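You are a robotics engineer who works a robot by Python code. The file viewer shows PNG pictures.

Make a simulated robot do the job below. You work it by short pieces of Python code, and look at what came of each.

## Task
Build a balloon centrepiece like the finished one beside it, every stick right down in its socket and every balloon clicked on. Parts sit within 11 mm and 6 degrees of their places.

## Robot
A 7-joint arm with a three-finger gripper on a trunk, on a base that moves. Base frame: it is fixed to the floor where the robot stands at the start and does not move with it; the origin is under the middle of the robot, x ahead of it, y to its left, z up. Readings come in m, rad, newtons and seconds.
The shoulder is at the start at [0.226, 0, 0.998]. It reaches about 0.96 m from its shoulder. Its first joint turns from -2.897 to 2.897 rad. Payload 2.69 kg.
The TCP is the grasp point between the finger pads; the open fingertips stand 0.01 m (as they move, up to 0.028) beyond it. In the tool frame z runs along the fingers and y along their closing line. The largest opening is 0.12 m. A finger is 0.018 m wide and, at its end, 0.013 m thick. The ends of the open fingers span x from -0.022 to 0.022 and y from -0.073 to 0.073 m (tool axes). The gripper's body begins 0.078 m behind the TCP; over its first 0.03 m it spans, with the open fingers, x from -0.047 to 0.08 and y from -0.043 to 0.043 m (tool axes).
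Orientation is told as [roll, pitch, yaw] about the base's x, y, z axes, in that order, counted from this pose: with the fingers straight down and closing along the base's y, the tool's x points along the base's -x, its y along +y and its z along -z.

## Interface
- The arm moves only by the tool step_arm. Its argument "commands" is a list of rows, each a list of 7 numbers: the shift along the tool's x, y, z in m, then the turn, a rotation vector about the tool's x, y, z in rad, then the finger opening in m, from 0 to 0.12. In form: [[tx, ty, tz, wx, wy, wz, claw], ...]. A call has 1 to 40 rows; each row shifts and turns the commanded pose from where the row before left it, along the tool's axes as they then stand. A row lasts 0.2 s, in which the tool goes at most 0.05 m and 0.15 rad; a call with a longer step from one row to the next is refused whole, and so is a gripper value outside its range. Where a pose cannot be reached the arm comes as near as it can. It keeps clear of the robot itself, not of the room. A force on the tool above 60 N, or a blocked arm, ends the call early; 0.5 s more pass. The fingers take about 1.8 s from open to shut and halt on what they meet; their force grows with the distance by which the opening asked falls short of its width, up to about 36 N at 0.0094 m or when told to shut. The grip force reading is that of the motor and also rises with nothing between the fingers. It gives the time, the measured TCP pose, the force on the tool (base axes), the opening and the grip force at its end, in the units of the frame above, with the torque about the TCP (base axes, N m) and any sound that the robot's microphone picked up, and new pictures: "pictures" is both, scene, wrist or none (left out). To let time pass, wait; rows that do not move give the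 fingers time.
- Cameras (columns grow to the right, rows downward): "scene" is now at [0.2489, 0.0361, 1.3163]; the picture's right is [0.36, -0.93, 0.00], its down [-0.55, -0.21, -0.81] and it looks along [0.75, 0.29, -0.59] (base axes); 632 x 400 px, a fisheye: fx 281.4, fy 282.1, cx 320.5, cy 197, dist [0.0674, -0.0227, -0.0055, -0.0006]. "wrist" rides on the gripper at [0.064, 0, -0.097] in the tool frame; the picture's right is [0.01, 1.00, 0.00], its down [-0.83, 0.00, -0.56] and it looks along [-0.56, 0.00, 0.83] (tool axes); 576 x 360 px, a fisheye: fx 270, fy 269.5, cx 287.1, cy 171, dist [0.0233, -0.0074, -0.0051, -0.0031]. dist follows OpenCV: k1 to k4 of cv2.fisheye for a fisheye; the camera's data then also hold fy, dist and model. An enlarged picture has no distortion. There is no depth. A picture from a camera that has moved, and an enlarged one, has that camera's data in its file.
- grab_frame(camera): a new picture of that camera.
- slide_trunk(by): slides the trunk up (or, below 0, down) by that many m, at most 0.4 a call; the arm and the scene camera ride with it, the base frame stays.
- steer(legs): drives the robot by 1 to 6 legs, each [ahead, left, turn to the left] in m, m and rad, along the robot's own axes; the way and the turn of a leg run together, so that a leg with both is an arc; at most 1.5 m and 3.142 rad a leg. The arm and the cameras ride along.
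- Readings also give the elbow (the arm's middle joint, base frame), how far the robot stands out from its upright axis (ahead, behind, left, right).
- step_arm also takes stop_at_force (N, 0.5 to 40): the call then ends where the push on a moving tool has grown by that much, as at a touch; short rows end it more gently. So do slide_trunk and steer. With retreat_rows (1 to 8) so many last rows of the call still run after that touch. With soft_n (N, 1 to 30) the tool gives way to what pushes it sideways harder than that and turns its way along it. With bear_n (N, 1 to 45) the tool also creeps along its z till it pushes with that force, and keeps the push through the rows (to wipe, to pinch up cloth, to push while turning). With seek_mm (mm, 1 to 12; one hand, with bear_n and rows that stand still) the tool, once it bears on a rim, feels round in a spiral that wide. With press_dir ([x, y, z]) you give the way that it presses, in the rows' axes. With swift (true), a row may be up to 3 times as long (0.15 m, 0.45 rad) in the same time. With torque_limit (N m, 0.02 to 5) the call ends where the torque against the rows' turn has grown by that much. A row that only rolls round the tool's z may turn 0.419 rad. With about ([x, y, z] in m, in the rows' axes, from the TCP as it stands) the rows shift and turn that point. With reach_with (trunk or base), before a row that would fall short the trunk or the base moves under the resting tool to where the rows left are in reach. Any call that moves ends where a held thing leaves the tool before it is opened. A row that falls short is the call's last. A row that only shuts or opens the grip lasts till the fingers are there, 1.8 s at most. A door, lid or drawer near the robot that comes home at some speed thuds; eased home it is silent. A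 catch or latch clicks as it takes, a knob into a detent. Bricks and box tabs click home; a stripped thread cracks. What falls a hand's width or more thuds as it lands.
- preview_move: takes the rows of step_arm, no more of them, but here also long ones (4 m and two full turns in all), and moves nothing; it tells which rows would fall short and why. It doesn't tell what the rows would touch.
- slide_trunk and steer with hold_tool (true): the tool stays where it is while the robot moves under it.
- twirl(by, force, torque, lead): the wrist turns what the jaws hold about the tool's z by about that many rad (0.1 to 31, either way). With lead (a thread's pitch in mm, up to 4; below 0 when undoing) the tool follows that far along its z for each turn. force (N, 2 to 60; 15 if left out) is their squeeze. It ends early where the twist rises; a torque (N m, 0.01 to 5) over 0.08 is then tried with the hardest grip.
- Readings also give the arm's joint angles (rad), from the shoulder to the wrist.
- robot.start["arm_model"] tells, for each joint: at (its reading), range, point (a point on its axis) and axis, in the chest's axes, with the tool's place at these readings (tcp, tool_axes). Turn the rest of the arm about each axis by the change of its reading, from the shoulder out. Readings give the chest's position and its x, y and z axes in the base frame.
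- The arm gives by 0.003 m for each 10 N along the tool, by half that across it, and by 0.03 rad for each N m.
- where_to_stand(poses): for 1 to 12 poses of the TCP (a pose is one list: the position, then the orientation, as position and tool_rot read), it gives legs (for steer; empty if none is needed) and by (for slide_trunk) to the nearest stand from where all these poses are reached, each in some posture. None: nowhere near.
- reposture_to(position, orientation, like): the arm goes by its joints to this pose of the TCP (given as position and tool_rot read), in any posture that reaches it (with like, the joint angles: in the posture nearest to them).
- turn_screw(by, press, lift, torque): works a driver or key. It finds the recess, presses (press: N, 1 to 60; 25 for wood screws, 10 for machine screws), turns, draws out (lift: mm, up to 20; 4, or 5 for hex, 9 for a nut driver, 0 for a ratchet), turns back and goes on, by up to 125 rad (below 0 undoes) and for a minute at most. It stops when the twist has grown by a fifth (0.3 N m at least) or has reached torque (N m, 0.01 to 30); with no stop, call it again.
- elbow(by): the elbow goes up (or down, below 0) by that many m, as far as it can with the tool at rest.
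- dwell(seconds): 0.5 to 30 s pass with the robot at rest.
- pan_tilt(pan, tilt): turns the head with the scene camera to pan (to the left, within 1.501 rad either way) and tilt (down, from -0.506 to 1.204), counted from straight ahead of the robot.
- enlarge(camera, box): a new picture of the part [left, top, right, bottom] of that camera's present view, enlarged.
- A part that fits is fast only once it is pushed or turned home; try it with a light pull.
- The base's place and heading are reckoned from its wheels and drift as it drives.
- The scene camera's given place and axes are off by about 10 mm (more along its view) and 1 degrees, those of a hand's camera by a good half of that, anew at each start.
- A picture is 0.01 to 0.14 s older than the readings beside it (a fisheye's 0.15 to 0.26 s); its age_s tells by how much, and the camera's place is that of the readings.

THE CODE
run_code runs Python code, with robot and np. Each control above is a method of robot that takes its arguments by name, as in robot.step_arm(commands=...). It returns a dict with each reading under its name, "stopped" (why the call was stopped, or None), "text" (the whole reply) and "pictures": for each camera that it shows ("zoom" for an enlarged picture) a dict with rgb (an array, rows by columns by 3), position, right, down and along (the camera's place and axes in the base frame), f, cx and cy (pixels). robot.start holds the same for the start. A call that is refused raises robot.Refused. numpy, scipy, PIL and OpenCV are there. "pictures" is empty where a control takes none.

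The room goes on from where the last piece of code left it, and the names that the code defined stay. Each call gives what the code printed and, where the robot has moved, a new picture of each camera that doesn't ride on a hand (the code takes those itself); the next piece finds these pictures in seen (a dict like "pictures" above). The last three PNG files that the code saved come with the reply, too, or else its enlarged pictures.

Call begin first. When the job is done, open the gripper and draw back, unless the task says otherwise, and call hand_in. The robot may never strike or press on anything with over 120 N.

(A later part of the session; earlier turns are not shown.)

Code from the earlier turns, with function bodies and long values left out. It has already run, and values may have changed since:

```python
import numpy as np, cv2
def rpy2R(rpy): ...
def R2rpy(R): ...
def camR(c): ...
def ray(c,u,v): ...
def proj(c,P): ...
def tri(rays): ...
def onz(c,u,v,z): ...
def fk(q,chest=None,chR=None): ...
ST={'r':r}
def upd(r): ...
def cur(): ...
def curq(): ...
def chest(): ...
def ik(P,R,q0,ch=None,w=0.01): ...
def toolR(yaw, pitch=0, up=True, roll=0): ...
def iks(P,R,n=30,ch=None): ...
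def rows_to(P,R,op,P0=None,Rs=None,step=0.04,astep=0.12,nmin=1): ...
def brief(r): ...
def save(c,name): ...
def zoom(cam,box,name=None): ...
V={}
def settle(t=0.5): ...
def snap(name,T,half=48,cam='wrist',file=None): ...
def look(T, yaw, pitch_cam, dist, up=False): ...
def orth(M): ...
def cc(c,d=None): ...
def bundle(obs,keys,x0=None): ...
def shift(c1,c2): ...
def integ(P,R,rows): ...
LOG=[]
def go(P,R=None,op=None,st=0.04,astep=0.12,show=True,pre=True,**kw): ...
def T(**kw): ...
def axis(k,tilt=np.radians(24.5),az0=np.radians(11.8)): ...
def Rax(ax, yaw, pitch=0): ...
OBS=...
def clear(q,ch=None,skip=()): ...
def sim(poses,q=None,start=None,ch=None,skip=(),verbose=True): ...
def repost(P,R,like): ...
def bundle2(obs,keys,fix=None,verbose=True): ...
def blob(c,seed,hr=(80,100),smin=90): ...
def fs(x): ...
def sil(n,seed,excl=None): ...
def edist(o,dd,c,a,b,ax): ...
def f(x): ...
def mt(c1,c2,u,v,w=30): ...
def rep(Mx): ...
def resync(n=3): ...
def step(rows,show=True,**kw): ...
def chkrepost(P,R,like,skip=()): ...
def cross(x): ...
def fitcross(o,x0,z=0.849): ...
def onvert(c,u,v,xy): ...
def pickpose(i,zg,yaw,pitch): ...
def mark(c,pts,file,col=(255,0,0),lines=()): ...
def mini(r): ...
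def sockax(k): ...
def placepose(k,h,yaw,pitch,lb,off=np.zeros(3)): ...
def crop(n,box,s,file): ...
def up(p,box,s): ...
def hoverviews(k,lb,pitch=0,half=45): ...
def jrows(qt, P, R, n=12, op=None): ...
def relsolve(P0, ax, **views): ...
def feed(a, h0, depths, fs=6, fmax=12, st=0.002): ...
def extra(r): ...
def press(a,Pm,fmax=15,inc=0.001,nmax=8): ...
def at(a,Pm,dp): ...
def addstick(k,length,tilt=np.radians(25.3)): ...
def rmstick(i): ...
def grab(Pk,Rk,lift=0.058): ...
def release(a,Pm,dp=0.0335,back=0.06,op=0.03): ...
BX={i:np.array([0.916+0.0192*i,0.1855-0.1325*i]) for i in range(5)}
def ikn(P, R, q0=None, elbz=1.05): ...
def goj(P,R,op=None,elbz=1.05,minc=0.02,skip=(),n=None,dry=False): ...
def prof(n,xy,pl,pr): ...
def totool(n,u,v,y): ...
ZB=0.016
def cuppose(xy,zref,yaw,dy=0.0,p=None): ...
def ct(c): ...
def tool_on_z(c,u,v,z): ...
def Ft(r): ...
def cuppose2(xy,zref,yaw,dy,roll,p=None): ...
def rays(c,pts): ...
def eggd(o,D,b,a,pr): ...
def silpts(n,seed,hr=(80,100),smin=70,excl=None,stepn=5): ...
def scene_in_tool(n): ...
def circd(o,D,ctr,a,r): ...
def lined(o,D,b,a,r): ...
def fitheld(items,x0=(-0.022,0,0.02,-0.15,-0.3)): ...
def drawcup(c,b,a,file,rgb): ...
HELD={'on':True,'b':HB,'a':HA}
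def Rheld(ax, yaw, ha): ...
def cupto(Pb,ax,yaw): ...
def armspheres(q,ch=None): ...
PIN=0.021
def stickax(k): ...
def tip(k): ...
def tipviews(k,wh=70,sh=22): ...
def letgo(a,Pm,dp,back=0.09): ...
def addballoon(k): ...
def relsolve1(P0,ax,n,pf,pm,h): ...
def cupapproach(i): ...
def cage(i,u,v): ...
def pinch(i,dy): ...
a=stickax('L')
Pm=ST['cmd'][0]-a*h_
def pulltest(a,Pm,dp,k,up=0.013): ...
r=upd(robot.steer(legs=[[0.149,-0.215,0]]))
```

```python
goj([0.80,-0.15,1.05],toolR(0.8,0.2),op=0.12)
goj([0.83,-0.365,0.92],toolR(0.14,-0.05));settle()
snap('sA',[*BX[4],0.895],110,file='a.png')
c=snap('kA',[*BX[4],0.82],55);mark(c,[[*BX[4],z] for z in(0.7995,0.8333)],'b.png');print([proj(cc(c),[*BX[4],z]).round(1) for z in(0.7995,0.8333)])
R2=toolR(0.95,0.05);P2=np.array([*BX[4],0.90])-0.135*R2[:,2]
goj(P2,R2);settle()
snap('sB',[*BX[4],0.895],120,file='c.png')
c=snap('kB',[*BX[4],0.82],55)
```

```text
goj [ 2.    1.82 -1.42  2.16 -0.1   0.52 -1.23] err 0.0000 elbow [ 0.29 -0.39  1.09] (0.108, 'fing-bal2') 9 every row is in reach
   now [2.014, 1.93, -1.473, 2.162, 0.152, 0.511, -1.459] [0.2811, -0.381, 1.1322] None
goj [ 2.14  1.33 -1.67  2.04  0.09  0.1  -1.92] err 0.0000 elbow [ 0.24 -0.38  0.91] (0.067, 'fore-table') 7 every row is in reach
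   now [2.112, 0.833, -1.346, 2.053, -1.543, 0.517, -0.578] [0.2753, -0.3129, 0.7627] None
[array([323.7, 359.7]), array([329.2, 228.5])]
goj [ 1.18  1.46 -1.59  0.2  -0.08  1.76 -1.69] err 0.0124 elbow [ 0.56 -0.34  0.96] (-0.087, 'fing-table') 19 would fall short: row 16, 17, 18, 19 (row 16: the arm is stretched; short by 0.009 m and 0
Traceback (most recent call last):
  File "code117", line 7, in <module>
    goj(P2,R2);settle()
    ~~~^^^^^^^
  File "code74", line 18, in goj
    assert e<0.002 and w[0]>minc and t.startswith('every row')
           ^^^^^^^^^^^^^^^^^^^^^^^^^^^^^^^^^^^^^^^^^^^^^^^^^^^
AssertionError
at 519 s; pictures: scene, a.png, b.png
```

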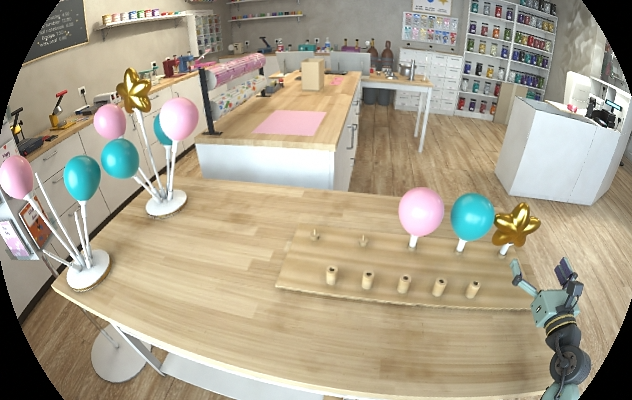

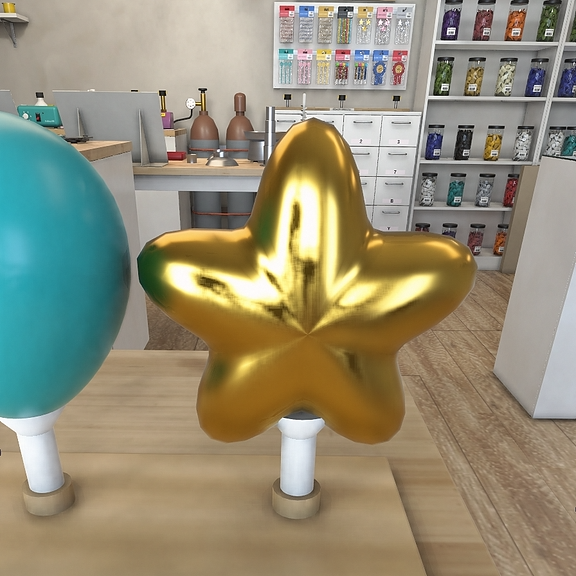

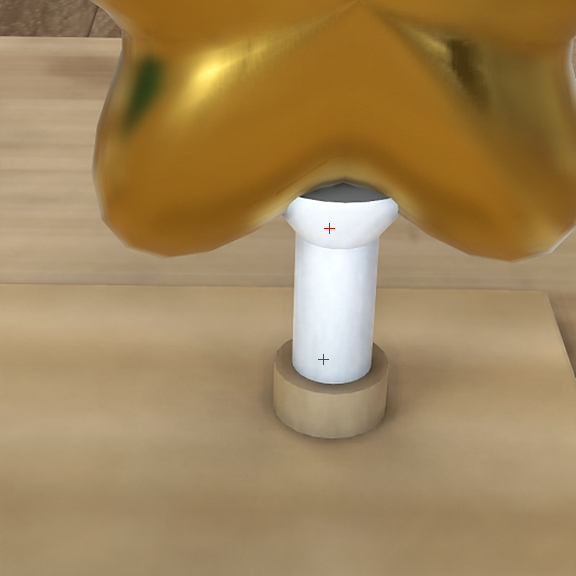

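```python
print(clear(curq()))
r=upd(robot.elbow(by=0.3));brief(r)
print('star cup',onz(cc('kA'),332.5,360,0.7995),BX[4])
```

```text
(0.048, 'fore-table')
position:[0.8299, -0.3624, 0.9225] | tool_rot:[3.02, 1.52, 0.017] | force:[0.3, 0.1, -0.2] | wrist_torque:[0.01, -0.02, 0.02] | opening:0.1202 | grip_force:0.1 | joint angles:[2.11, 0.834, -1.346, 2.053, -1.545, 0.517, -0.574] | elbow:[0.2753, -0.3129, 0.7627] {'out of reach, approached as far as the arm can': 'row 1'}
star cup [ 0.9983 -0.3484  0.7995] [ 0.9981 -0.3464]
at 520 s; pictures: scene
```

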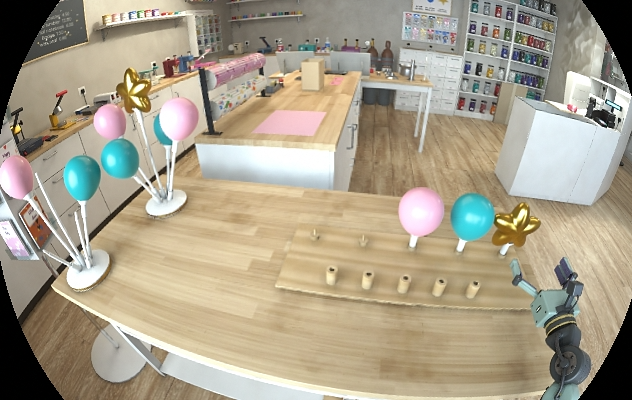

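```python
r=go([0.82,-0.35,1.06],toolR(0.14,0.1),op=0.04,show=False);print(r['joint angles'],r['elbow'],clear(curq()))
r=go([0.85,-0.24,1.07],toolR(0.7,0.25),show=False);print(r['joint angles'],r['elbow'],clear(curq()))
r=upd(robot.elbow(by=0.15));print(r['joint angles'],r['elbow'],clear(curq()),extra(r))
YB=0.66
Pk,Rk=cuppose(BX[3],0.8165,YB);hz=np.array([np.cos(YB),np.sin(YB),0])
sim([(Pk-0.11*hz+[0,0,0.08],Rk),(Pk-0.06*hz+[0,0,0.02],Rk),(Pk,Rk)])
```

```text
[2.004, 1.22, -1.1, 2.114, -1.651, 0.674, -0.003] [0.2832, -0.3871, 0.89] (0.146, 'fing-bal4')
[1.705, 1.288, -0.976, 1.871, -1.096, 1.023, -0.499] [0.3821, -0.4023, 0.9191] (0.134, 'fing-bal3')
[1.895, 1.723, -1.347, 1.873, -0.433, 0.684, -0.953] [0.3196, -0.402, 1.0622] (0.134, 'fing-bal3') 
q [ 1.83  1.5  -1.58  1.74 -0.57  0.68 -1.17] elb [ 0.34 -0.41  0.97] clear (0.037, 'fing-bal4') err 0.0000 jump 0.05
q [ 1.72  1.41 -1.66  1.69 -0.62  0.58 -1.22] elb [ 0.38 -0.4   0.94] clear (0.027, 'fing-bal4') err 0.0000 jump 0.06
q [ 1.58  1.39 -1.68  1.62 -0.64  0.5  -1.21] elb [ 0.43 -0.4   0.93] clear (0.003, 'fing-bal3') err 0.0000 jump 0.07
at 525 s; pictures: scene
```

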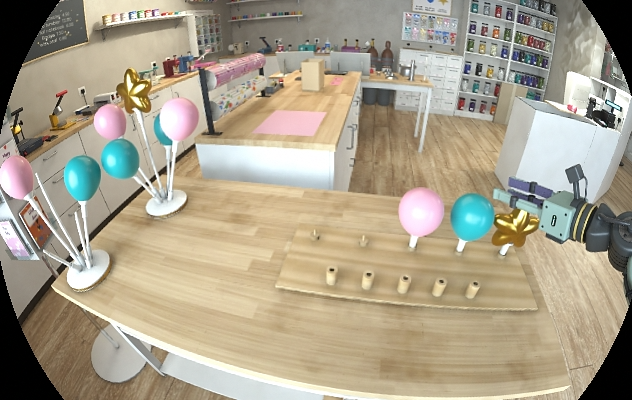

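```python
BX[4]=np.array([0.9983,-0.3484]);BX[3]=BX[4]-np.array([0.0196,-0.1332]);BX[2]=BX[3]-np.array([0.0196,-0.1332])
Pk,Rk=cuppose(BX[3],0.8165,YB)
r=go(Pk-0.11*hz+[0,0,0.09],Rk,op=0.05,st=0.03,show=False);print(r['joint angles'],r['elbow'],clear(curq()))
r=upd(robot.elbow(by=0.06));print(r['joint angles'],r['elbow'],clear(curq()),extra(r));settle()
c=snap('kA',[*BX[3],0.815],55);mark(c,[[*BX[3],z] for z in(0.7995,0.8333)],'a.png')
print([proj(cc(c),[*BX[3],z]).round(1) for z in(0.7995,0.8333)])
save(V['kA_f'],'c.png');V['sC']=V['kA_f']
r=go(Pk-0.06*hz+[0,0,0.015],Rk,op=0.04,st=0.01,stop_at_force=3);settle()
c=snap('kB',[*BX[3],0.815],55);mark(c,[[*BX[3],z] for z in(0.7995,0.8333)],'b.png')
print([proj(cc(c),[*BX[3],z]).round(1) for z in(0.7995,0.8333)])
print([ (l[0]*1000).round(1) for l in LOG[-6:]],np.mean([l[1] for l in LOG[-6:]],0))
```

```text
[1.836, 1.51, -1.564, 1.749, -0.567, 0.682, -1.154] [0.3425, -0.4092, 0.976] (0.039, 'fing-bal4')
[1.824, 1.67, -1.724, 1.747, -0.206, 0.611, -1.44] [0.3432, -0.4098, 1.0415] (0.038, 'fing-bal4') 
[array([328.3, 339.4]), array([334.2, 206.1])]
position:[0.9179, -0.2607, 0.8369] | tool_rot:[0.0, 1.272, -2.477] | force:[0.1, 0.4, 0.4] | wrist_torque:[-0.01, 0.01, -0.03] | opening:0.0396 | grip_force:0.0 | joint angles:[1.7, 1.531, -1.798, 1.681, -0.279, 0.52, -1.496] | elbow:[0.391, -0.4092, 0.9869] {"joints allow a turn about the tool's z of": [3.316, -2.094]}
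   meas-cmd mm [-1.3  0.7  0.7] rad [ 0.001 -0.001  0.005]
[array([338.4, 371. ]), array([348.9, 146.8])]
[array([-1.8,  2.1,  0.4]), array([-0.2,  2.3,  2.1]), array([-1.9,  1.7, -0.2]), array([-2.2,  2.2,  0.9]), array([-0.9,  2.9,  0.4]), array([-1.3,  0.7,  0.7])] [-0.0021 -0.0006  0.0015]
at 533 s; pictures: scene, a.png, c.png, b.png
```

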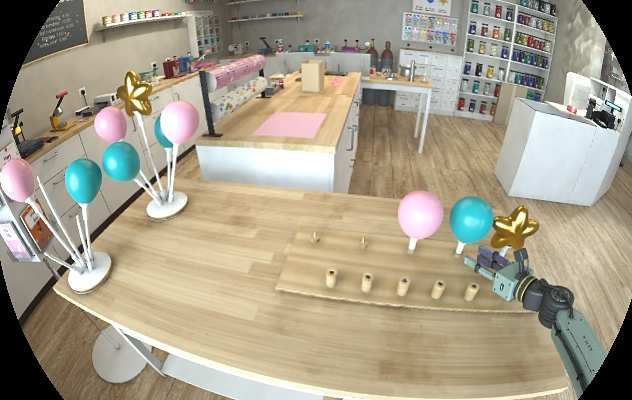

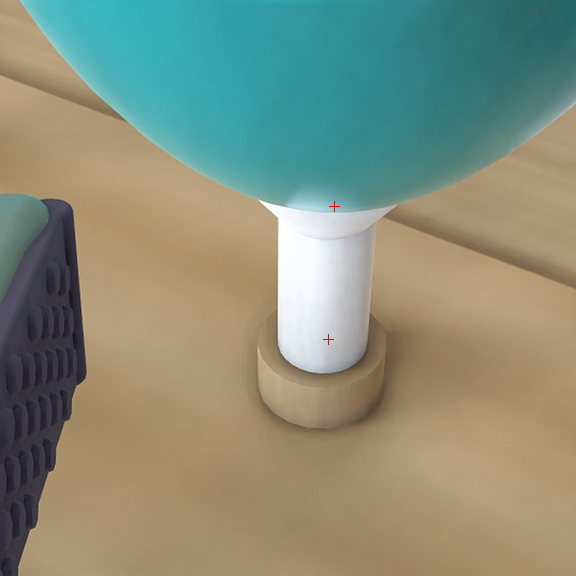

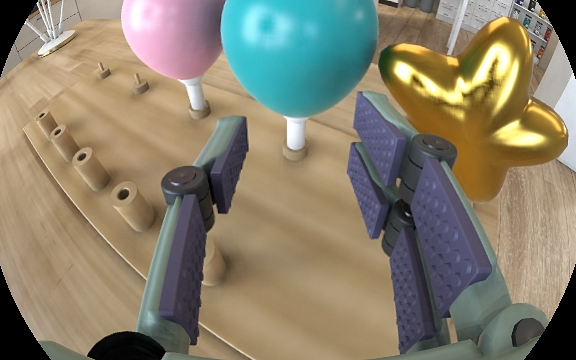

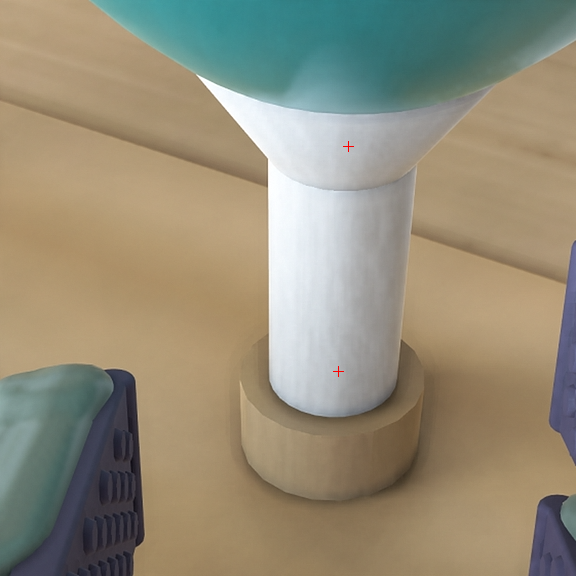

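```python
cb,e=T(kA=(321,344),kB=(333,381));print(cb,e,BX[3])
p1=onz(cc('kA'),321,344,0.7995);p2=onz(cc('kB'),333,381,0.7995);print(p1,p2)
resync(6)
BX[3]=(p1[:2]+p2[:2]+BX[3])/3
cupapproach(3)
```

```text
[ 0.9798 -0.2131  0.7959] [0.0004, 0.0004] [ 0.9787 -0.2152]
[ 0.9768 -0.2148  0.7995] [ 0.9765 -0.2159  0.7995]
ok F [-0.4, 0.3, 0.3] T [0.0, 0.0, 0.01] P [0.9386, -0.2475, 0.8255] op 0.0396 grip 0.1 {}
ok F [-0.1, 0.4, -0.2] T [-0.01, -0.02, -0.01] P [0.9657, -0.2247, 0.8202] op 0.0396 grip 0.0 {}
tool-frame target pixel of cup bottom [327.2 371.7]
at 538 s; pictures: scene, a.png
```

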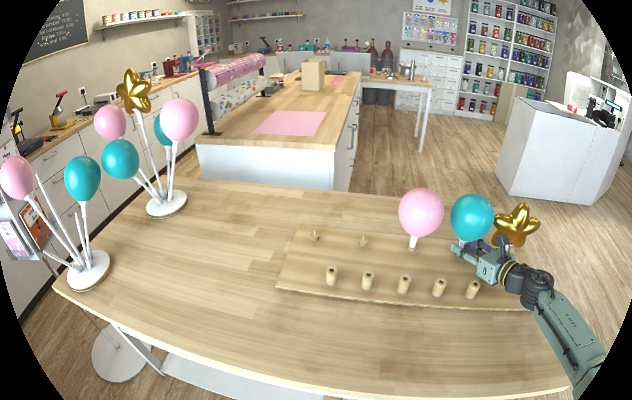

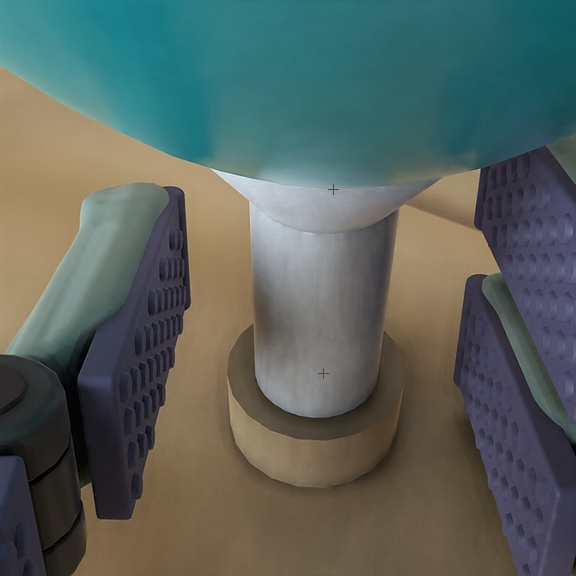

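```python
dy=cage(3,314,378)
```

```text
y -0.0018938140049281548
(array([ 0.1, -0.7, -0.1]), array([-0.01, -0.01,  0.03])) 0.0228 0.2
0.821 (array([-0.3, -0.3,  0.1]), array([ 0.01,  0.  , -0.02])) 0.0228 0.1 [0.9675, -0.2281, 0.8265]
0.824 (array([-0.5, -0.2,  0.1]), array([ 0.  , -0.  ,  0.01])) 0.0228 0.3 [0.9669, -0.2265, 0.829]
0.8275 (array([-0.9, -1.1,  0.1]), array([ 0.04, -0.04,  0.02])) 0.023 1.1 [0.9661, -0.227, 0.8321]
at 544 s; pictures: scene, a.png, b.png
```

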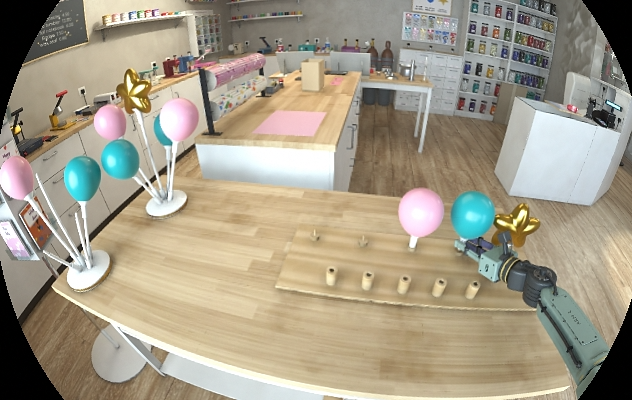

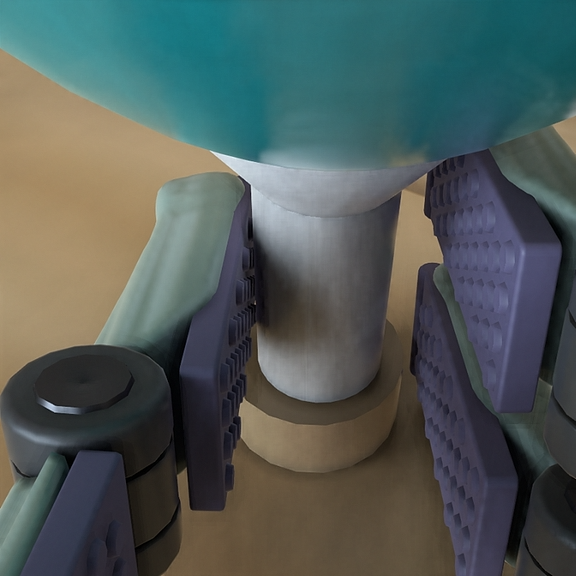

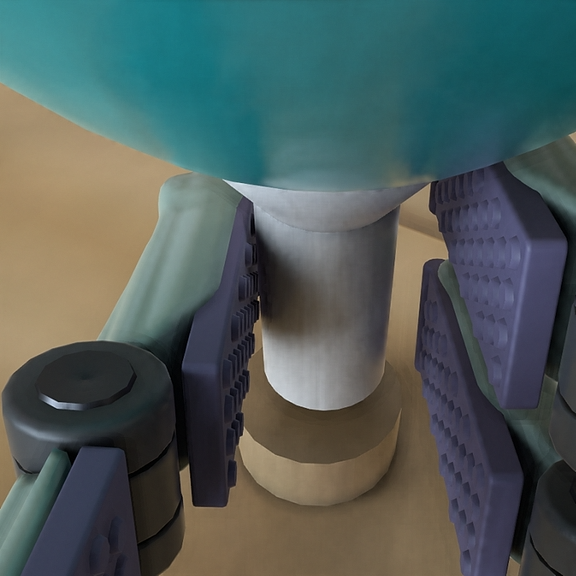

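```python
pinch(3,dy)
del OBS['bal3'];HELD.update(on=True)
P,R=ST['cmd']
r=go(P+[-0.03,-0.003,0.04],st=0.015,show=False);mini(r)
r=go(P+[-0.11,0.0,0.12],st=0.025,show=False);mini(r);print(r['joint angles'],r['elbow'])
```

```text
(array([ 0.6, -1.8, -0.1]), array([ 0.04, -0.01,  0.02])) 0.0209 17.5 
0.006 None (array([-0.1, -0.1, -0. ]), array([-0.01,  0.  ,  0.04])) 0.0209 17.7
0.014 None (array([-0.3, -0.6, -0.4]), array([0.02, 0.  , 0.02])) 0.0209 18.0
0.035 None (array([-0. , -0.4,  0.1]), array([-0.  , -0.02, -0.04])) 0.0209 17.1
ok F [0.3, -0.3, -0.8] T [-0.02, 0.0, -0.03] P [0.9357, -0.228, 0.9068] op 0.0209 grip 18.0 {}
ok F [0.4, -0.5, -0.2] T [0.01, 0.02, 0.03] P [0.8551, -0.2252, 0.9881] op 0.0209 grip 17.7 {}
[1.888, 1.869, -1.627, 1.953, -0.075, 0.517, -1.262] [0.3261, -0.395, 1.1056]
at 556 s; pictures: scene, a.png, b.png
```

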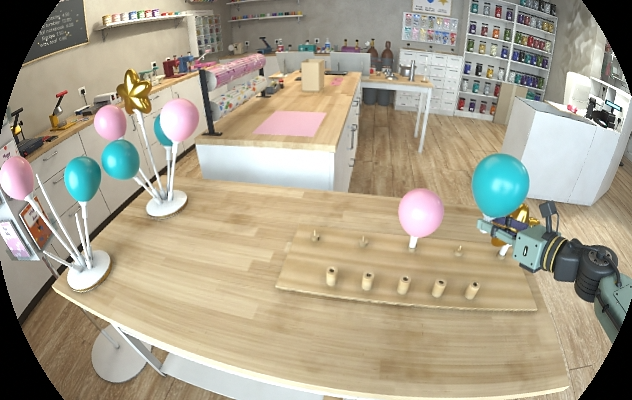

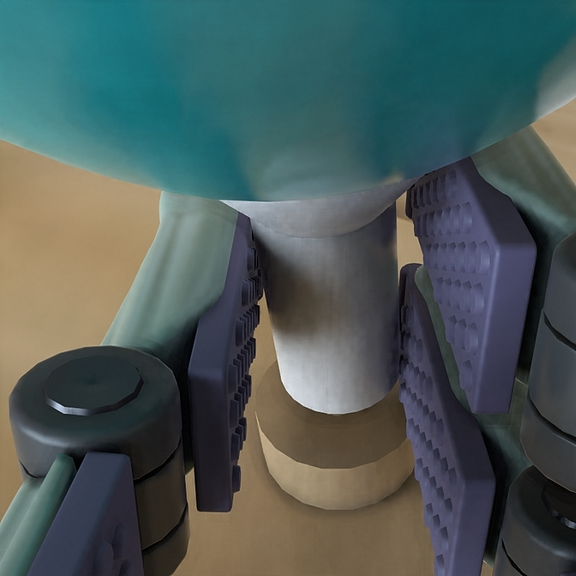

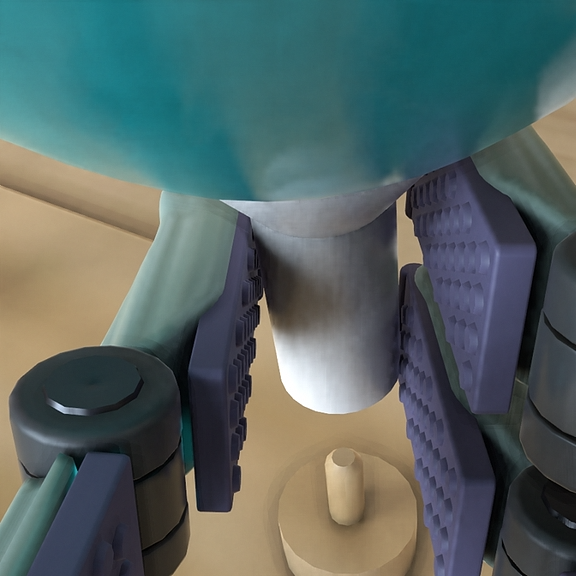

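```python
goj([0.80,0.02,1.05],toolR(1.25,0.3,roll=0.1),elbz=1.1)
goj([0.72,0.30,1.0],toolR(1.85,0.3,roll=0.15),elbz=1.08);r=settle();print(r['opening'],r['grip_force'])
P,R=cur()
snap('gW',P+ZB*R[:,2],80,file='a.png')
snap('gS',P+[0,0,0.06],55,cam='scene',file='b.png')
```

```text
goj [ 1.6   1.9  -1.43  2.1  -0.09  0.65 -1.13] err 0.0000 elbow [ 0.42 -0.38  1.12] (0.086, 'fing-bal2') 8 every row is in reach
   now [1.611, 1.943, -1.449, 2.091, -0.01, 0.648, -1.201] [0.4212, -0.3787, 1.1364] None
goj [ 0.84  1.86 -1.58  1.97 -0.09  0.61 -1.2 ] err 0.0000 elbow [ 0.64 -0.25  1.1 ] (0.134, 'fore-bal2') 9 every row is in reach
   now [0.84, 1.885, -1.6, 1.972, -0.038, 0.607, -1.243] [0.6341, -0.2451, 1.111] None
0.0209 17.6
at 561 s; pictures: scene, a.png, b.png
```

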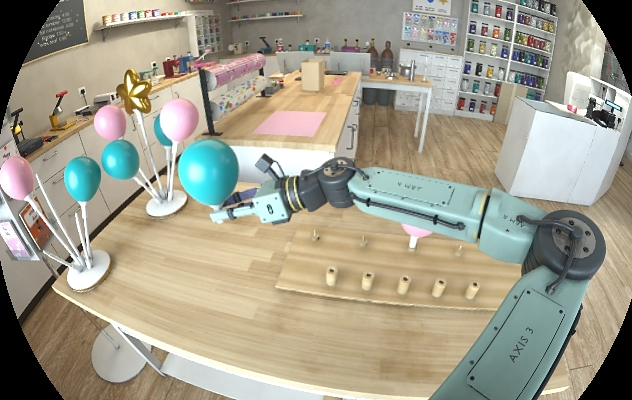

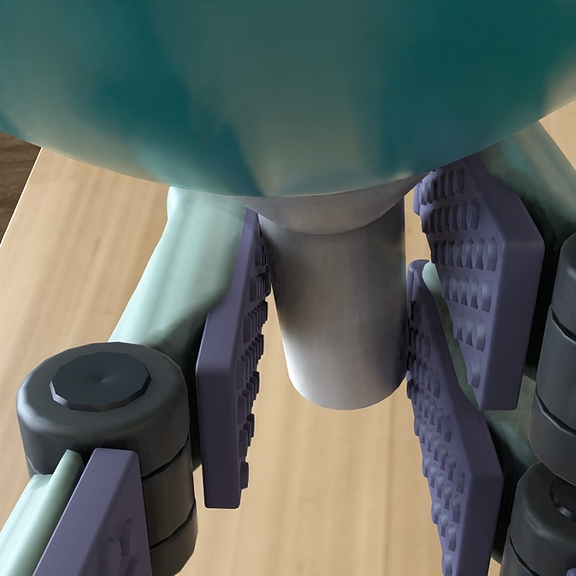

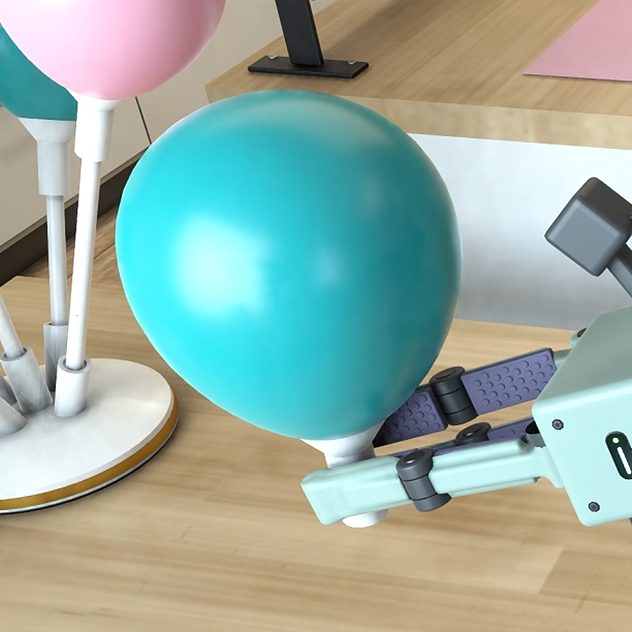

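```python
W_=ct('gW');S_=scene_in_tool('gS')
items=[('side',W_,[(273,290),(288,367),(404,230),(407,335)],2e-4),('bot',W_,[(302,395),(320,406),(347,410),(377,403),(399,386)],2e-4),('top',W_,[(298,232),(327,234),(362,227)],3e-4),
('egg',S_,[(116,245),(135,168),(195,112),(278,90),(365,106),(432,165),(461,265),(445,340),(150,345),(200,395),(255,427)],8e-4),('bot',S_,[(346,524),(364,528),(384,519)],1.5e-3)]
b1_,a1_=fitheld(items[:3]);b2_,a2_=fitheld(items)
HB=(b1_+b2_)/2;HA=a1_*0.35+a2_*0.65;HA/=np.linalg.norm(HA);HELD.update(b=HB,a=HA)
a=stickax('F')
for yw in (1.3,1.5):
    print(yw)
    Pe,Re=cupto(tip('F')+a*0.005,a,yw);hz=np.array([np.cos(yw),np.sin(yw),0])
    path=[(Pe-0.16*hz+[0,0,0.05],Re),(Pe+[0,0,0.025],Re),(Pe,Re),cupto(tip('F')-a*PIN,a,yw)]
    qs=ikn(*path[0])[0]
    sim(path[1:],q=qs,start=path[0],skip=('myF',));print(qs,clear(qs))
```

```text
cup bottom [-0.0199  0.0016  0.0251] axis [ 0.9553 -0.1156 -0.2722] lean deg [ -6.6 -15.8] res mm [0.03, 0.0, 0.03]
cup bottom [-0.0173  0.0014  0.0221] axis [ 0.9414 -0.1293 -0.3116] lean deg [ -7.4 -18.2] res mm [0.23, 0.04, 0.23, 0.74, 1.05]
1.3
q [-0.59  1.63 -1.57  1.59  0.21 -1.03 -1.93] elb [0.6  0.22 1.02] clear (0.079, 'held-myC_15') err 0.0000 jump 0.13
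q [-0.59  1.59 -1.6   1.59  0.15 -1.02 -1.9 ] elb [0.6  0.22 1.01] clear (0.079, 'held-myC_14') err 0.0000 jump 0.05
q [-0.58  1.55 -1.62  1.58  0.1  -1.   -1.88] elb [0.6  0.21 0.99] clear (0.067, 'held-myC_12') err 0.0000 jump 0.05
[-0.39    1.6839 -1.5     2.1592  0.2624 -1.3913 -1.875 ] (0.159, 'fing-myR_12')
1.5
q [-0.5   1.67 -1.56  1.59  0.44 -0.76 -2.14] elb [0.62 0.19 1.04] clear (0.073, 'body-myR_12') err 0.0000 jump 0.13
q [-0.5   1.63 -1.58  1.59  0.37 -0.75 -2.12] elb [0.62 0.19 1.02] clear (0.073, 'body-myR_12') err 0.0000 jump 0.07
q [-0.49  1.58 -1.59  1.58  0.32 -0.73 -2.11] elb [0.62 0.19 1.01] clear (0.064, 'body-myR_10') err 0.0000 jump 0.05
[-0.1728  1.7248 -1.4553  2.1647  0.4585 -1.0028 -2.0424] (0.129, 'fing-myR_12')
at 561 s; pictures: none, as the robot has not moved
```

```python
yw=1.4
Pe,Re=cupto(tip('F')+a*0.005,a,yw);hz=np.array([np.cos(yw),np.sin(yw),0])
goj([0.52,0.48,1.04],toolR(1.7,0.25,roll=-0.1),elbz=1.08)
goj(Pe-0.10*hz+[-0.05,0,0.05],Re,elbz=1.08);settle()
save(robot.grab_frame(camera='wrist')['pictures']['wrist'],'c.png')
c=snap('p0',tip('F')-a*0.01,60);mark(c,[tip('F'),tip('F')-a*PIN],'b.png');print(proj(cc(c),tip('F')),proj(cc(c),tip('F')-a*PIN))
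r=go(Pe+[0,0,0.028],Re,st=0.02,show=False);mini(r);settle()
c=snap('p1',tip('F')-a*0.01,70);mark(c,[tip('F'),tip('F')-a*PIN],'a.png');print(proj(cc(c),tip('F')),proj(cc(c),tip('F')-a*PIN))
c=snap('ps',tip('F')-a*0.03,30,cam='scene');mark(c,[tip('F'),tip('F')-a*PIN],'c.png')
```

```text
goj [ 0.34  2.11 -1.53  2.25  0.32 -0.28 -1.45] err 0.0000 elbow [ 0.66 -0.08  1.19] (0.147, 'held-myR_12') 11 every row is in reach
   now [0.347, 2.159, -1.546, 2.244, 0.195, -0.265, -1.297] [0.6506, -0.0761, 1.2007] None
goj [-0.47  1.78 -1.55  1.98  0.36 -1.17 -1.88] err 0.0000 elbow [0.62 0.18 1.07] (0.11, 'fing-myR_12') 11 every row is in reach
   now [-0.469, 1.894, -1.632, 1.977, 0.382, -1.133, -1.752] [0.6118, 0.1752, 1.1117] None
[321.6959 256.5495] [320.4674 321.6661]
ok F [0.6, -0.1, 0.8] T [-0.06, 0.02, -0.04] P [0.4425, 0.7274, 0.9967] op 0.0209 grip 17.6 {}
[326.8344 242.634 ] [342.2706 307.7339]
at 569 s; pictures: scene, b.png, a.png, c.png
```

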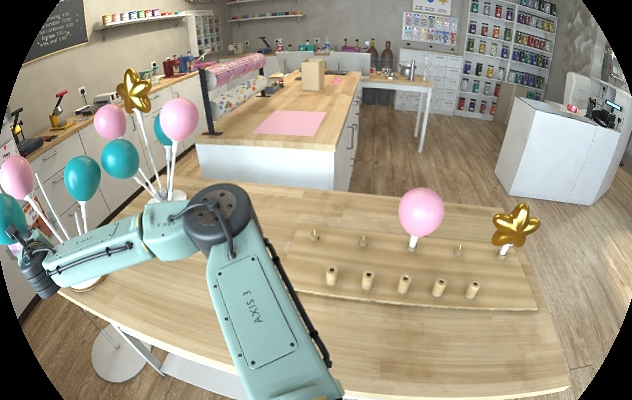

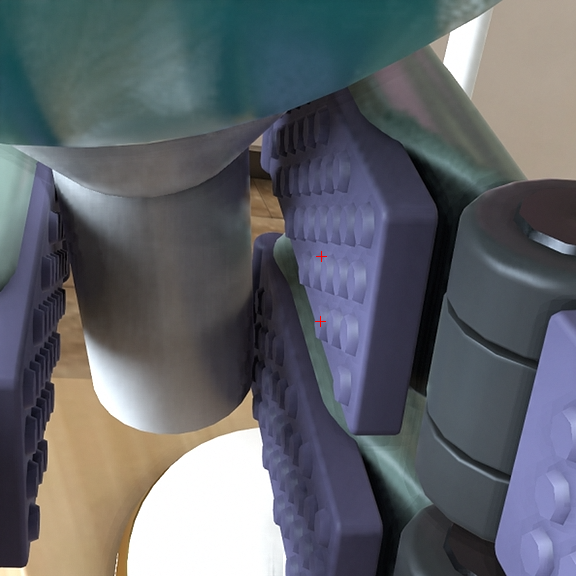

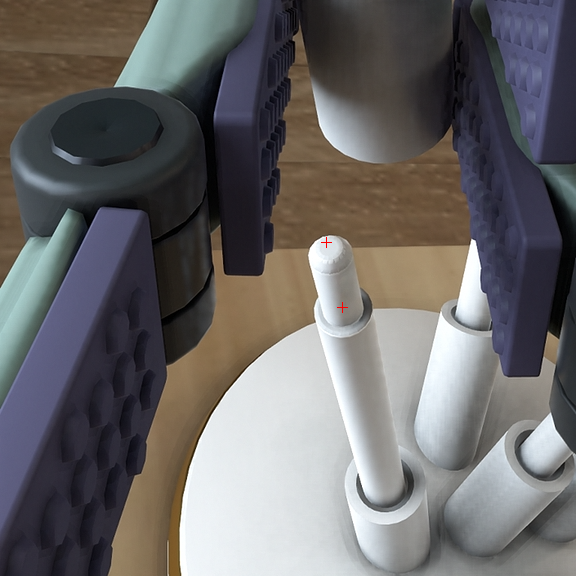

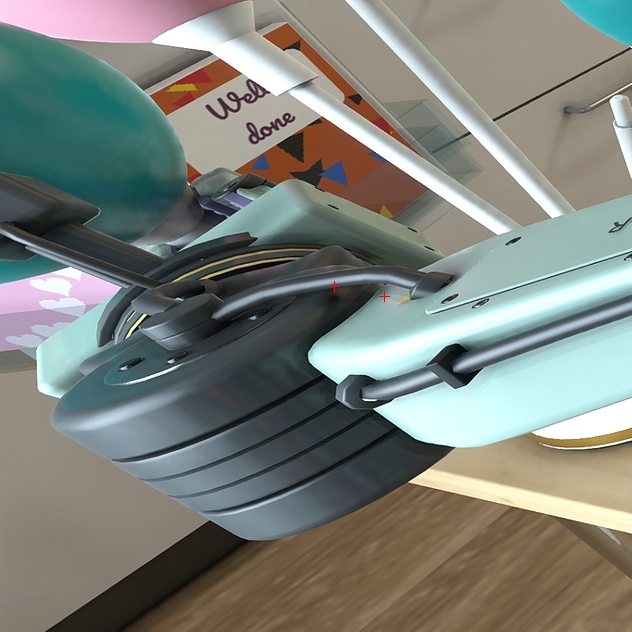

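```python
print([ (l[0]*1000).round(1) for l in LOG[-6:]],np.mean([l[1] for l in LOG[-6:]],0));resync(4)
r=go(Pe,Re,st=0.005,stop_at_force=2);settle()
c=snap('hw',tip('F'),60);P,R=cur();mark(c,[tip('F'),tip('F')-a*PIN,P+R@HB],'a.png');print([proj(cc(c),q).round(0) for q in (tip('F'),tip('F')-a*PIN,P+R@HB)])
```

```text
[array([-0.4, -0.2,  0.4]), array([ 0.9, -1.2,  0.8]), array([ 0.2, -0.2, -0.5]), array([ 3.2, -1.3, -0.9]), array([ 1.1, -0.8, -0.3]), array([ 1.5, -0.1, -0.6])] [ 0.0004  0.0002 -0.0028]
position:[0.4413, 0.7292, 0.9687] | tool_rot:[1.035, 1.22, -0.681] | force:[-0.1, -0.5, -0.3] | wrist_torque:[0.01, -0.01, -0.02] | opening:0.0209 | grip_force:17.0 | joint angles:[-0.555, 1.758, -1.73, 1.599, 0.279, -0.85, -1.815] | elbow:[0.6022, 0.205, 1.0612] {"joints allow a turn about the tool's z of": [6.283, -1.745]}
   meas-cmd mm [ 0.3  1.7 -0.6] rad [-0.004 -0.    -0.001]
[array([349., 278.]), array([361., 382.]), array([343., 245.])]
at 571 s; pictures: scene, a.png
```

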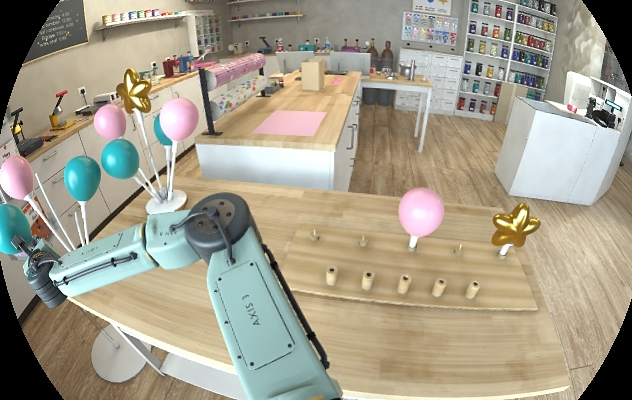

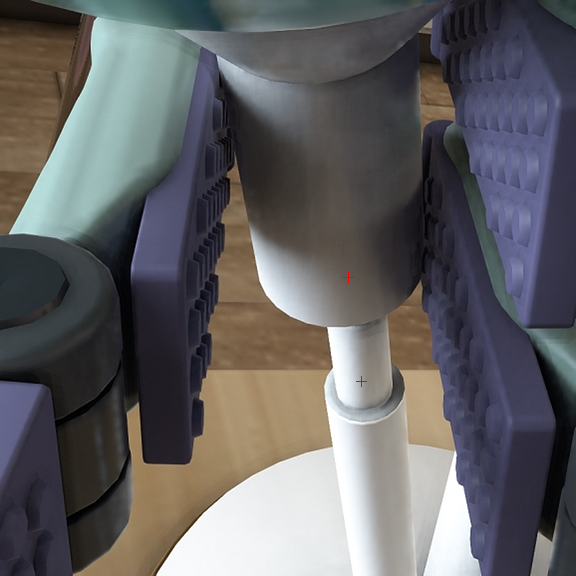

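```python
h_,lat=relsolve1(tip('F')-a*PIN,a,'hw',(340,262),(365,391),0.025)
assert np.linalg.norm(lat)<0.0035
go(ST['cmd'][0]-lat,show=False);Pm=ST['cmd'][0]-a*h_
dm=feed(a,h_,[-0.018,-0.013,-0.008,-0.004],fs=3,fmax=4,st=0.001)
P,R=cur();snap('t',P+R@HELD['b'],70,file='a.png')
if dm>-0.007:
    press(a,Pm,9,inc=0.001,nmax=10)
    press(a,Pm,5.5,inc=0.001,nmax=6)
```

```text
lateral tool mm [ 0.  -1.1  0.6]
aim -18.0 got -18.4  Fax -0.0 Flat(tool) [-0.1 -0.1 -0.3] T [0.02 0.02 0.02]  
aim -13.0 got -13.6  Fax -0.1 Flat(tool) [0.1 0.2 0.2] T [ 0.03  0.01 -0.01]  
aim -8.0 got -10.7  Fax 0.0 Flat(tool) [-0.  -0.  -0.2] T [ 0.01 -0.01 -0.02]  
aim -4.0 got -7.7  Fax -0.1 Flat(tool) [ 0.   0.3 -0. ] T [ 0.   -0.01 -0.  ]
at 579 s; pictures: scene, a.png
```

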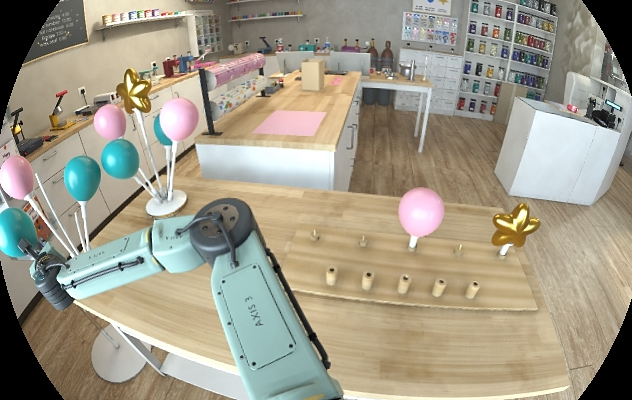

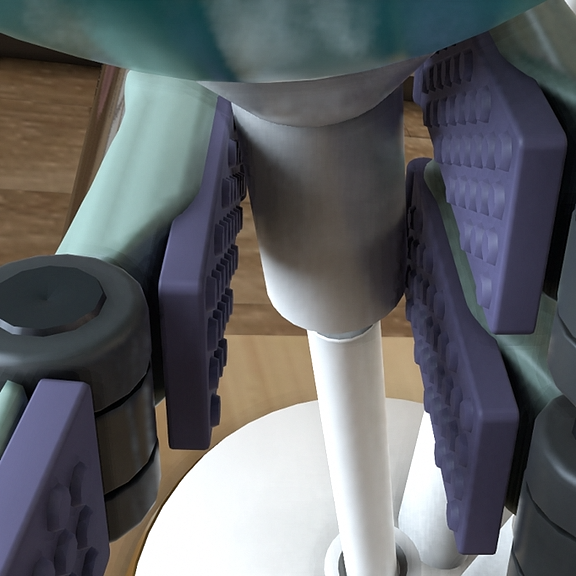

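```python
press(a,Pm,9,inc=0.0012,nmax=12)
press(a,Pm,5.5,inc=0.001,nmax=6)
dp=(Pm-ST['cmd'][0])@a
```

```text
cmd -2.8 got -3.3 Fax -0.2 Flat [-0.1 -0.  -0.3]   
cmd -1.6 got -2.6 Fax -0.4 Flat [0.1 0.1 0.1]   
cmd -0.4 got -2.6 Fax -0.2 Flat [0.1 0.1 0.2]   
cmd 0.8 got -1.4 Fax -0.1 Flat [ 0.   0.2 -0. ]   
cmd 2.0 got -0.1 Fax 0.1 Flat [-0.1 -0.1 -0.2]   
cmd 3.2 got 2.1 Fax 0.9 Flat [0.5 0.6 1.2]  {'heard': 'snap'} 
cmd 4.2 got 2.2 Fax 1.8 Flat [0.4 1.1 0.8]   
cmd 5.2 got 2.2 Fax 2.9 Flat [0.2 0.8 0.4]   
cmd 6.2 got 2.3 Fax 4.5 Flat [0.2 1.  0.3]   
cmd 7.2 got 1.1 Fax 6.2 Flat [0.2 1.  0.4]
at 589 s; pictures: scene
```

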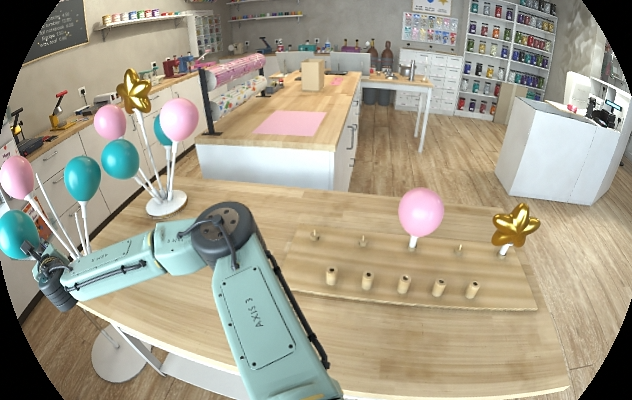

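```python
pulltest(a,Pm,dp,'F')
```

```text
cmd -8.8 got -9.3 Fax -0.7  
cmd 4.2 got 1.4 Fax 2.7  
cmd 7.2 got 1.6 Fax 5.6
at 594 s; pictures: scene, a.png, b.png
```

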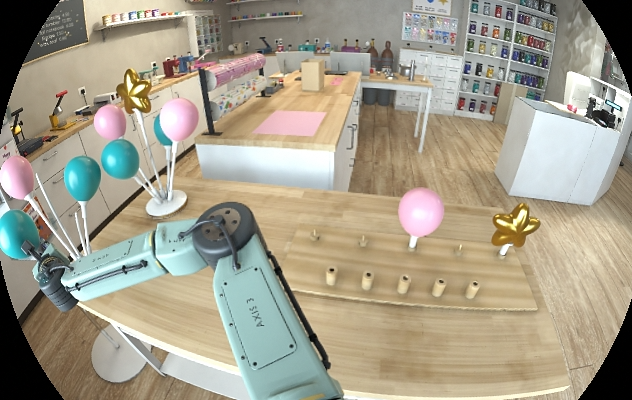

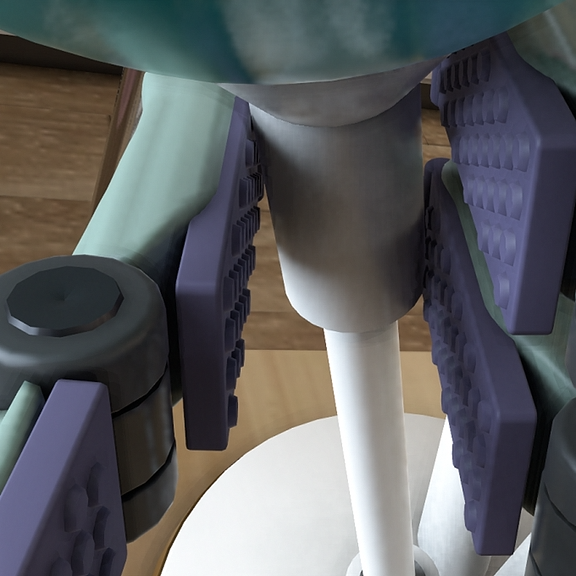

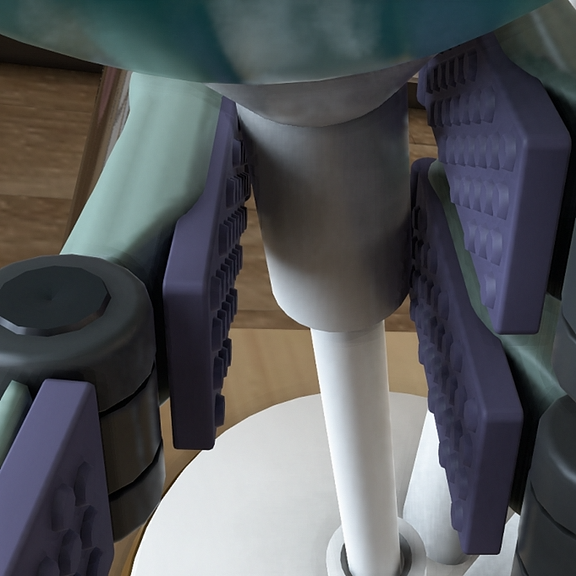

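```python
letgo(a,Pm,dp-0.003,back=0.12);addballoon('F')
goj([0.52,0.46,1.04],toolR(1.7,0.25),elbz=1.08)
goj([0.78,0.10,1.06],toolR(1.5,0.3),elbz=1.1)
YB=1.27
Pk,Rk=cuppose(BX[2],0.8165,YB);hz=np.array([np.cos(YB),np.sin(YB),0])
del OBS['bal4']
vs=np.array([-np.sin(0.143),np.cos(0.143),0])
for j,(dv,z,rr) in enumerate([(0,0.895,0.03),(0.055,0.915,0.022),(-0.055,0.915,0.022),(0,0.945,0.022),(0.033,0.848,0.022),(-0.033,0.848,0.022)]): OBS['star%d'%j]=(np.array([*BX[4],z])+dv*vs,rr)
sim([(np.array([0.83,-0.12,1.07]),Rk),(Pk-0.13*hz+[0,0,0.16],Rk),(Pk-0.11*hz+[0,0,0.08],Rk),(Pk-0.06*hz+[0,0,0.015],Rk),(Pk,Rk)])
```

```text
cmd 4.2 got 1.4 Fax 2.5  
ok F [-0.18, 0.16, 0.9] T [0.02, 0.02, 0.01] P [0.453, 0.7301, 0.9452] op 0.0395 grip 0.0 {}
ok F [-0.3, 0.5, 0.4] T [0.02, 0.0, 0.0] P [0.4536, 0.7017, 0.9395] op 0.0395 grip 0.1 {}
ok F [0.2, 0.1, -0.2] T [0.0, 0.0, 0.03] P [0.4485, 0.6102, 0.9319] op 0.0395 grip 0.0 {}
goj [ 0.41  2.11 -1.49  2.3   0.31 -0.27 -1.34] err 0.0000 elbow [ 0.66 -0.1   1.19] (0.08, 'fing-myR_12') 9 every row is in reach
   now [0.4, 2.011, -1.454, 2.299, 0.583, -0.318, -1.67] [0.6725, -0.0992, 1.1618] None
goj [ 1.39  1.9  -1.42  2.03 -0.07  0.74 -1.26] err 0.0000 elbow [ 0.49 -0.36  1.12] (0.158, 'body-bal2') 13 every row is in reach
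   now [1.389, 1.922, -1.421, 2.026, -0.04, 0.747, -1.271] [0.4879, -0.3573, 1.1294] None
q [ 1.64  1.86 -1.46  1.73 -0.08  1.07 -1.33] elb [ 0.41 -0.39  1.11] clear (0.127, 'fing-bal2') err 0.0000 jump 0.07
q [ 1.4   1.7  -1.61  1.2  -0.18  1.34 -1.49] elb [ 0.49 -0.38  1.04] clear (0.064, 'body-star3') err 0.0000 jump 0.16
q [ 1.39  1.59 -1.68  1.25 -0.23  1.26 -1.58] elb [ 0.5  -0.38  1.  ] clear (0.032, 'body-star1') err 0.0000 jump 0.04
q [ 1.33  1.5  -1.73  1.29 -0.27  1.14 -1.63] elb [ 0.51 -0.37  0.97] clear (0.02, 'body-stk4_2') err 0.0000 jump 0.04
q [ 1.26  1.48 -1.75  1.34 -0.29  1.01 -1.61] elb [ 0.54 -0.36  0.96] clear (0.003, 'fing-bal2') err 0.0000 jump 0.06
at 605 s; pictures: scene
```

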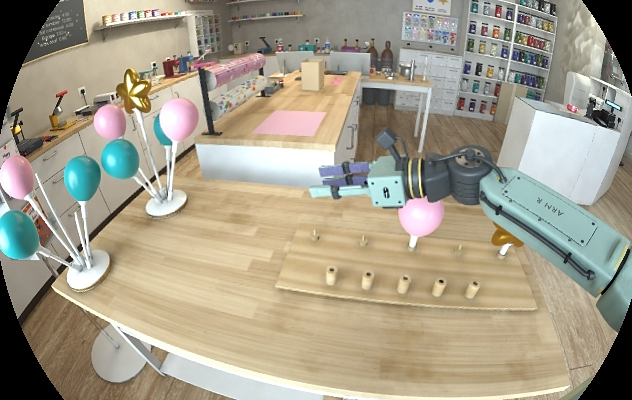

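```python
for P in (np.array([0.83,-0.12,1.07]),Pk-0.13*hz+[0,0,0.16]):
    r=go(P,Rk,op=0.045,show=False);print(r['joint angles'],r['elbow'],clear(curq()))
if r['elbow'][2]<1.06: r=upd(robot.elbow(by=0.06));print(r['elbow'])
r=go(Pk-0.11*hz+[0,0,0.08],Rk,st=0.02,show=False);print(r['joint angles'],r['elbow'],clear(curq()));settle()
c=snap('kA',[*BX[2],0.815],55);mark(c,[[*BX[2],z] for z in(0.7995,0.8333)],'a.png')
print([proj(cc(c),[*BX[2],z]).round(1) for z in(0.7995,0.8333)])
r=go(Pk-0.06*hz+[0,0,0.015],Rk,op=0.04,st=0.01,stop_at_force=3);settle()
c=snap('kB',[*BX[2],0.815],55);mark(c,[[*BX[2],z] for z in(0.7995,0.8333)],'b.png')
print([proj(cc(c),[*BX[2],z]).round(1) for z in(0.7995,0.8333)])
print([ (l[0]*1000).round(1) for l in LOG[-6:]],np.mean([l[1] for l in LOG[-6:]],0))
snap('ts',cur()[0]-0.12*hz,60,cam='scene',file='c.png')
```

```text
[1.644, 1.864, -1.457, 1.731, -0.073, 1.066, -1.328] [0.4074, -0.3896, 1.1127] (0.132, 'fing-bal2')
[1.403, 1.698, -1.606, 1.213, -0.176, 1.339, -1.489] [0.4945, -0.3803, 1.0416] (0.065, 'body-star3')
[0.5012, -0.3626, 1.1061]
[1.344, 1.791, -1.958, 1.264, 0.115, 1.239, -1.785] [0.5071, -0.3707, 1.065] (0.033, 'body-star1')
[array([328. , 342.8]), array([332.2, 205.6])]
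position:[0.9348, -0.1505, 0.8375] | tool_rot:[0.009, 1.273, -1.865] | force:[0.8, 0.7, 0.3] | wrist_torque:[0.0, -0.01, -0.01] | opening:0.0395 | grip_force:0.0 | joint angles:[1.285, 1.688, -1.993, 1.307, 0.077, 1.105, -1.847] | elbow:[0.5293, -0.3649, 1.0319] {"joints allow a turn about the tool's z of": [5.236, -1.745]}
   meas-cmd mm [-2.   3.4  1.3] rad [ 0.001 -0.003 -0.002]
[array([340.3, 366.3]), array([351. , 145.7])]
[array([-1.5, -0.1,  1. ]), array([0.8, 0. , 3.3]), array([ 0.5, -0.1,  2.6]), array([-0.2,  1.2,  3.3]), array([-0.7,  2.2,  3.8]), array([-2. ,  3.4,  1.3])] [ 0.0008 -0.0017 -0.0005]
at 616 s; pictures: scene, a.png, b.png, c.png
```

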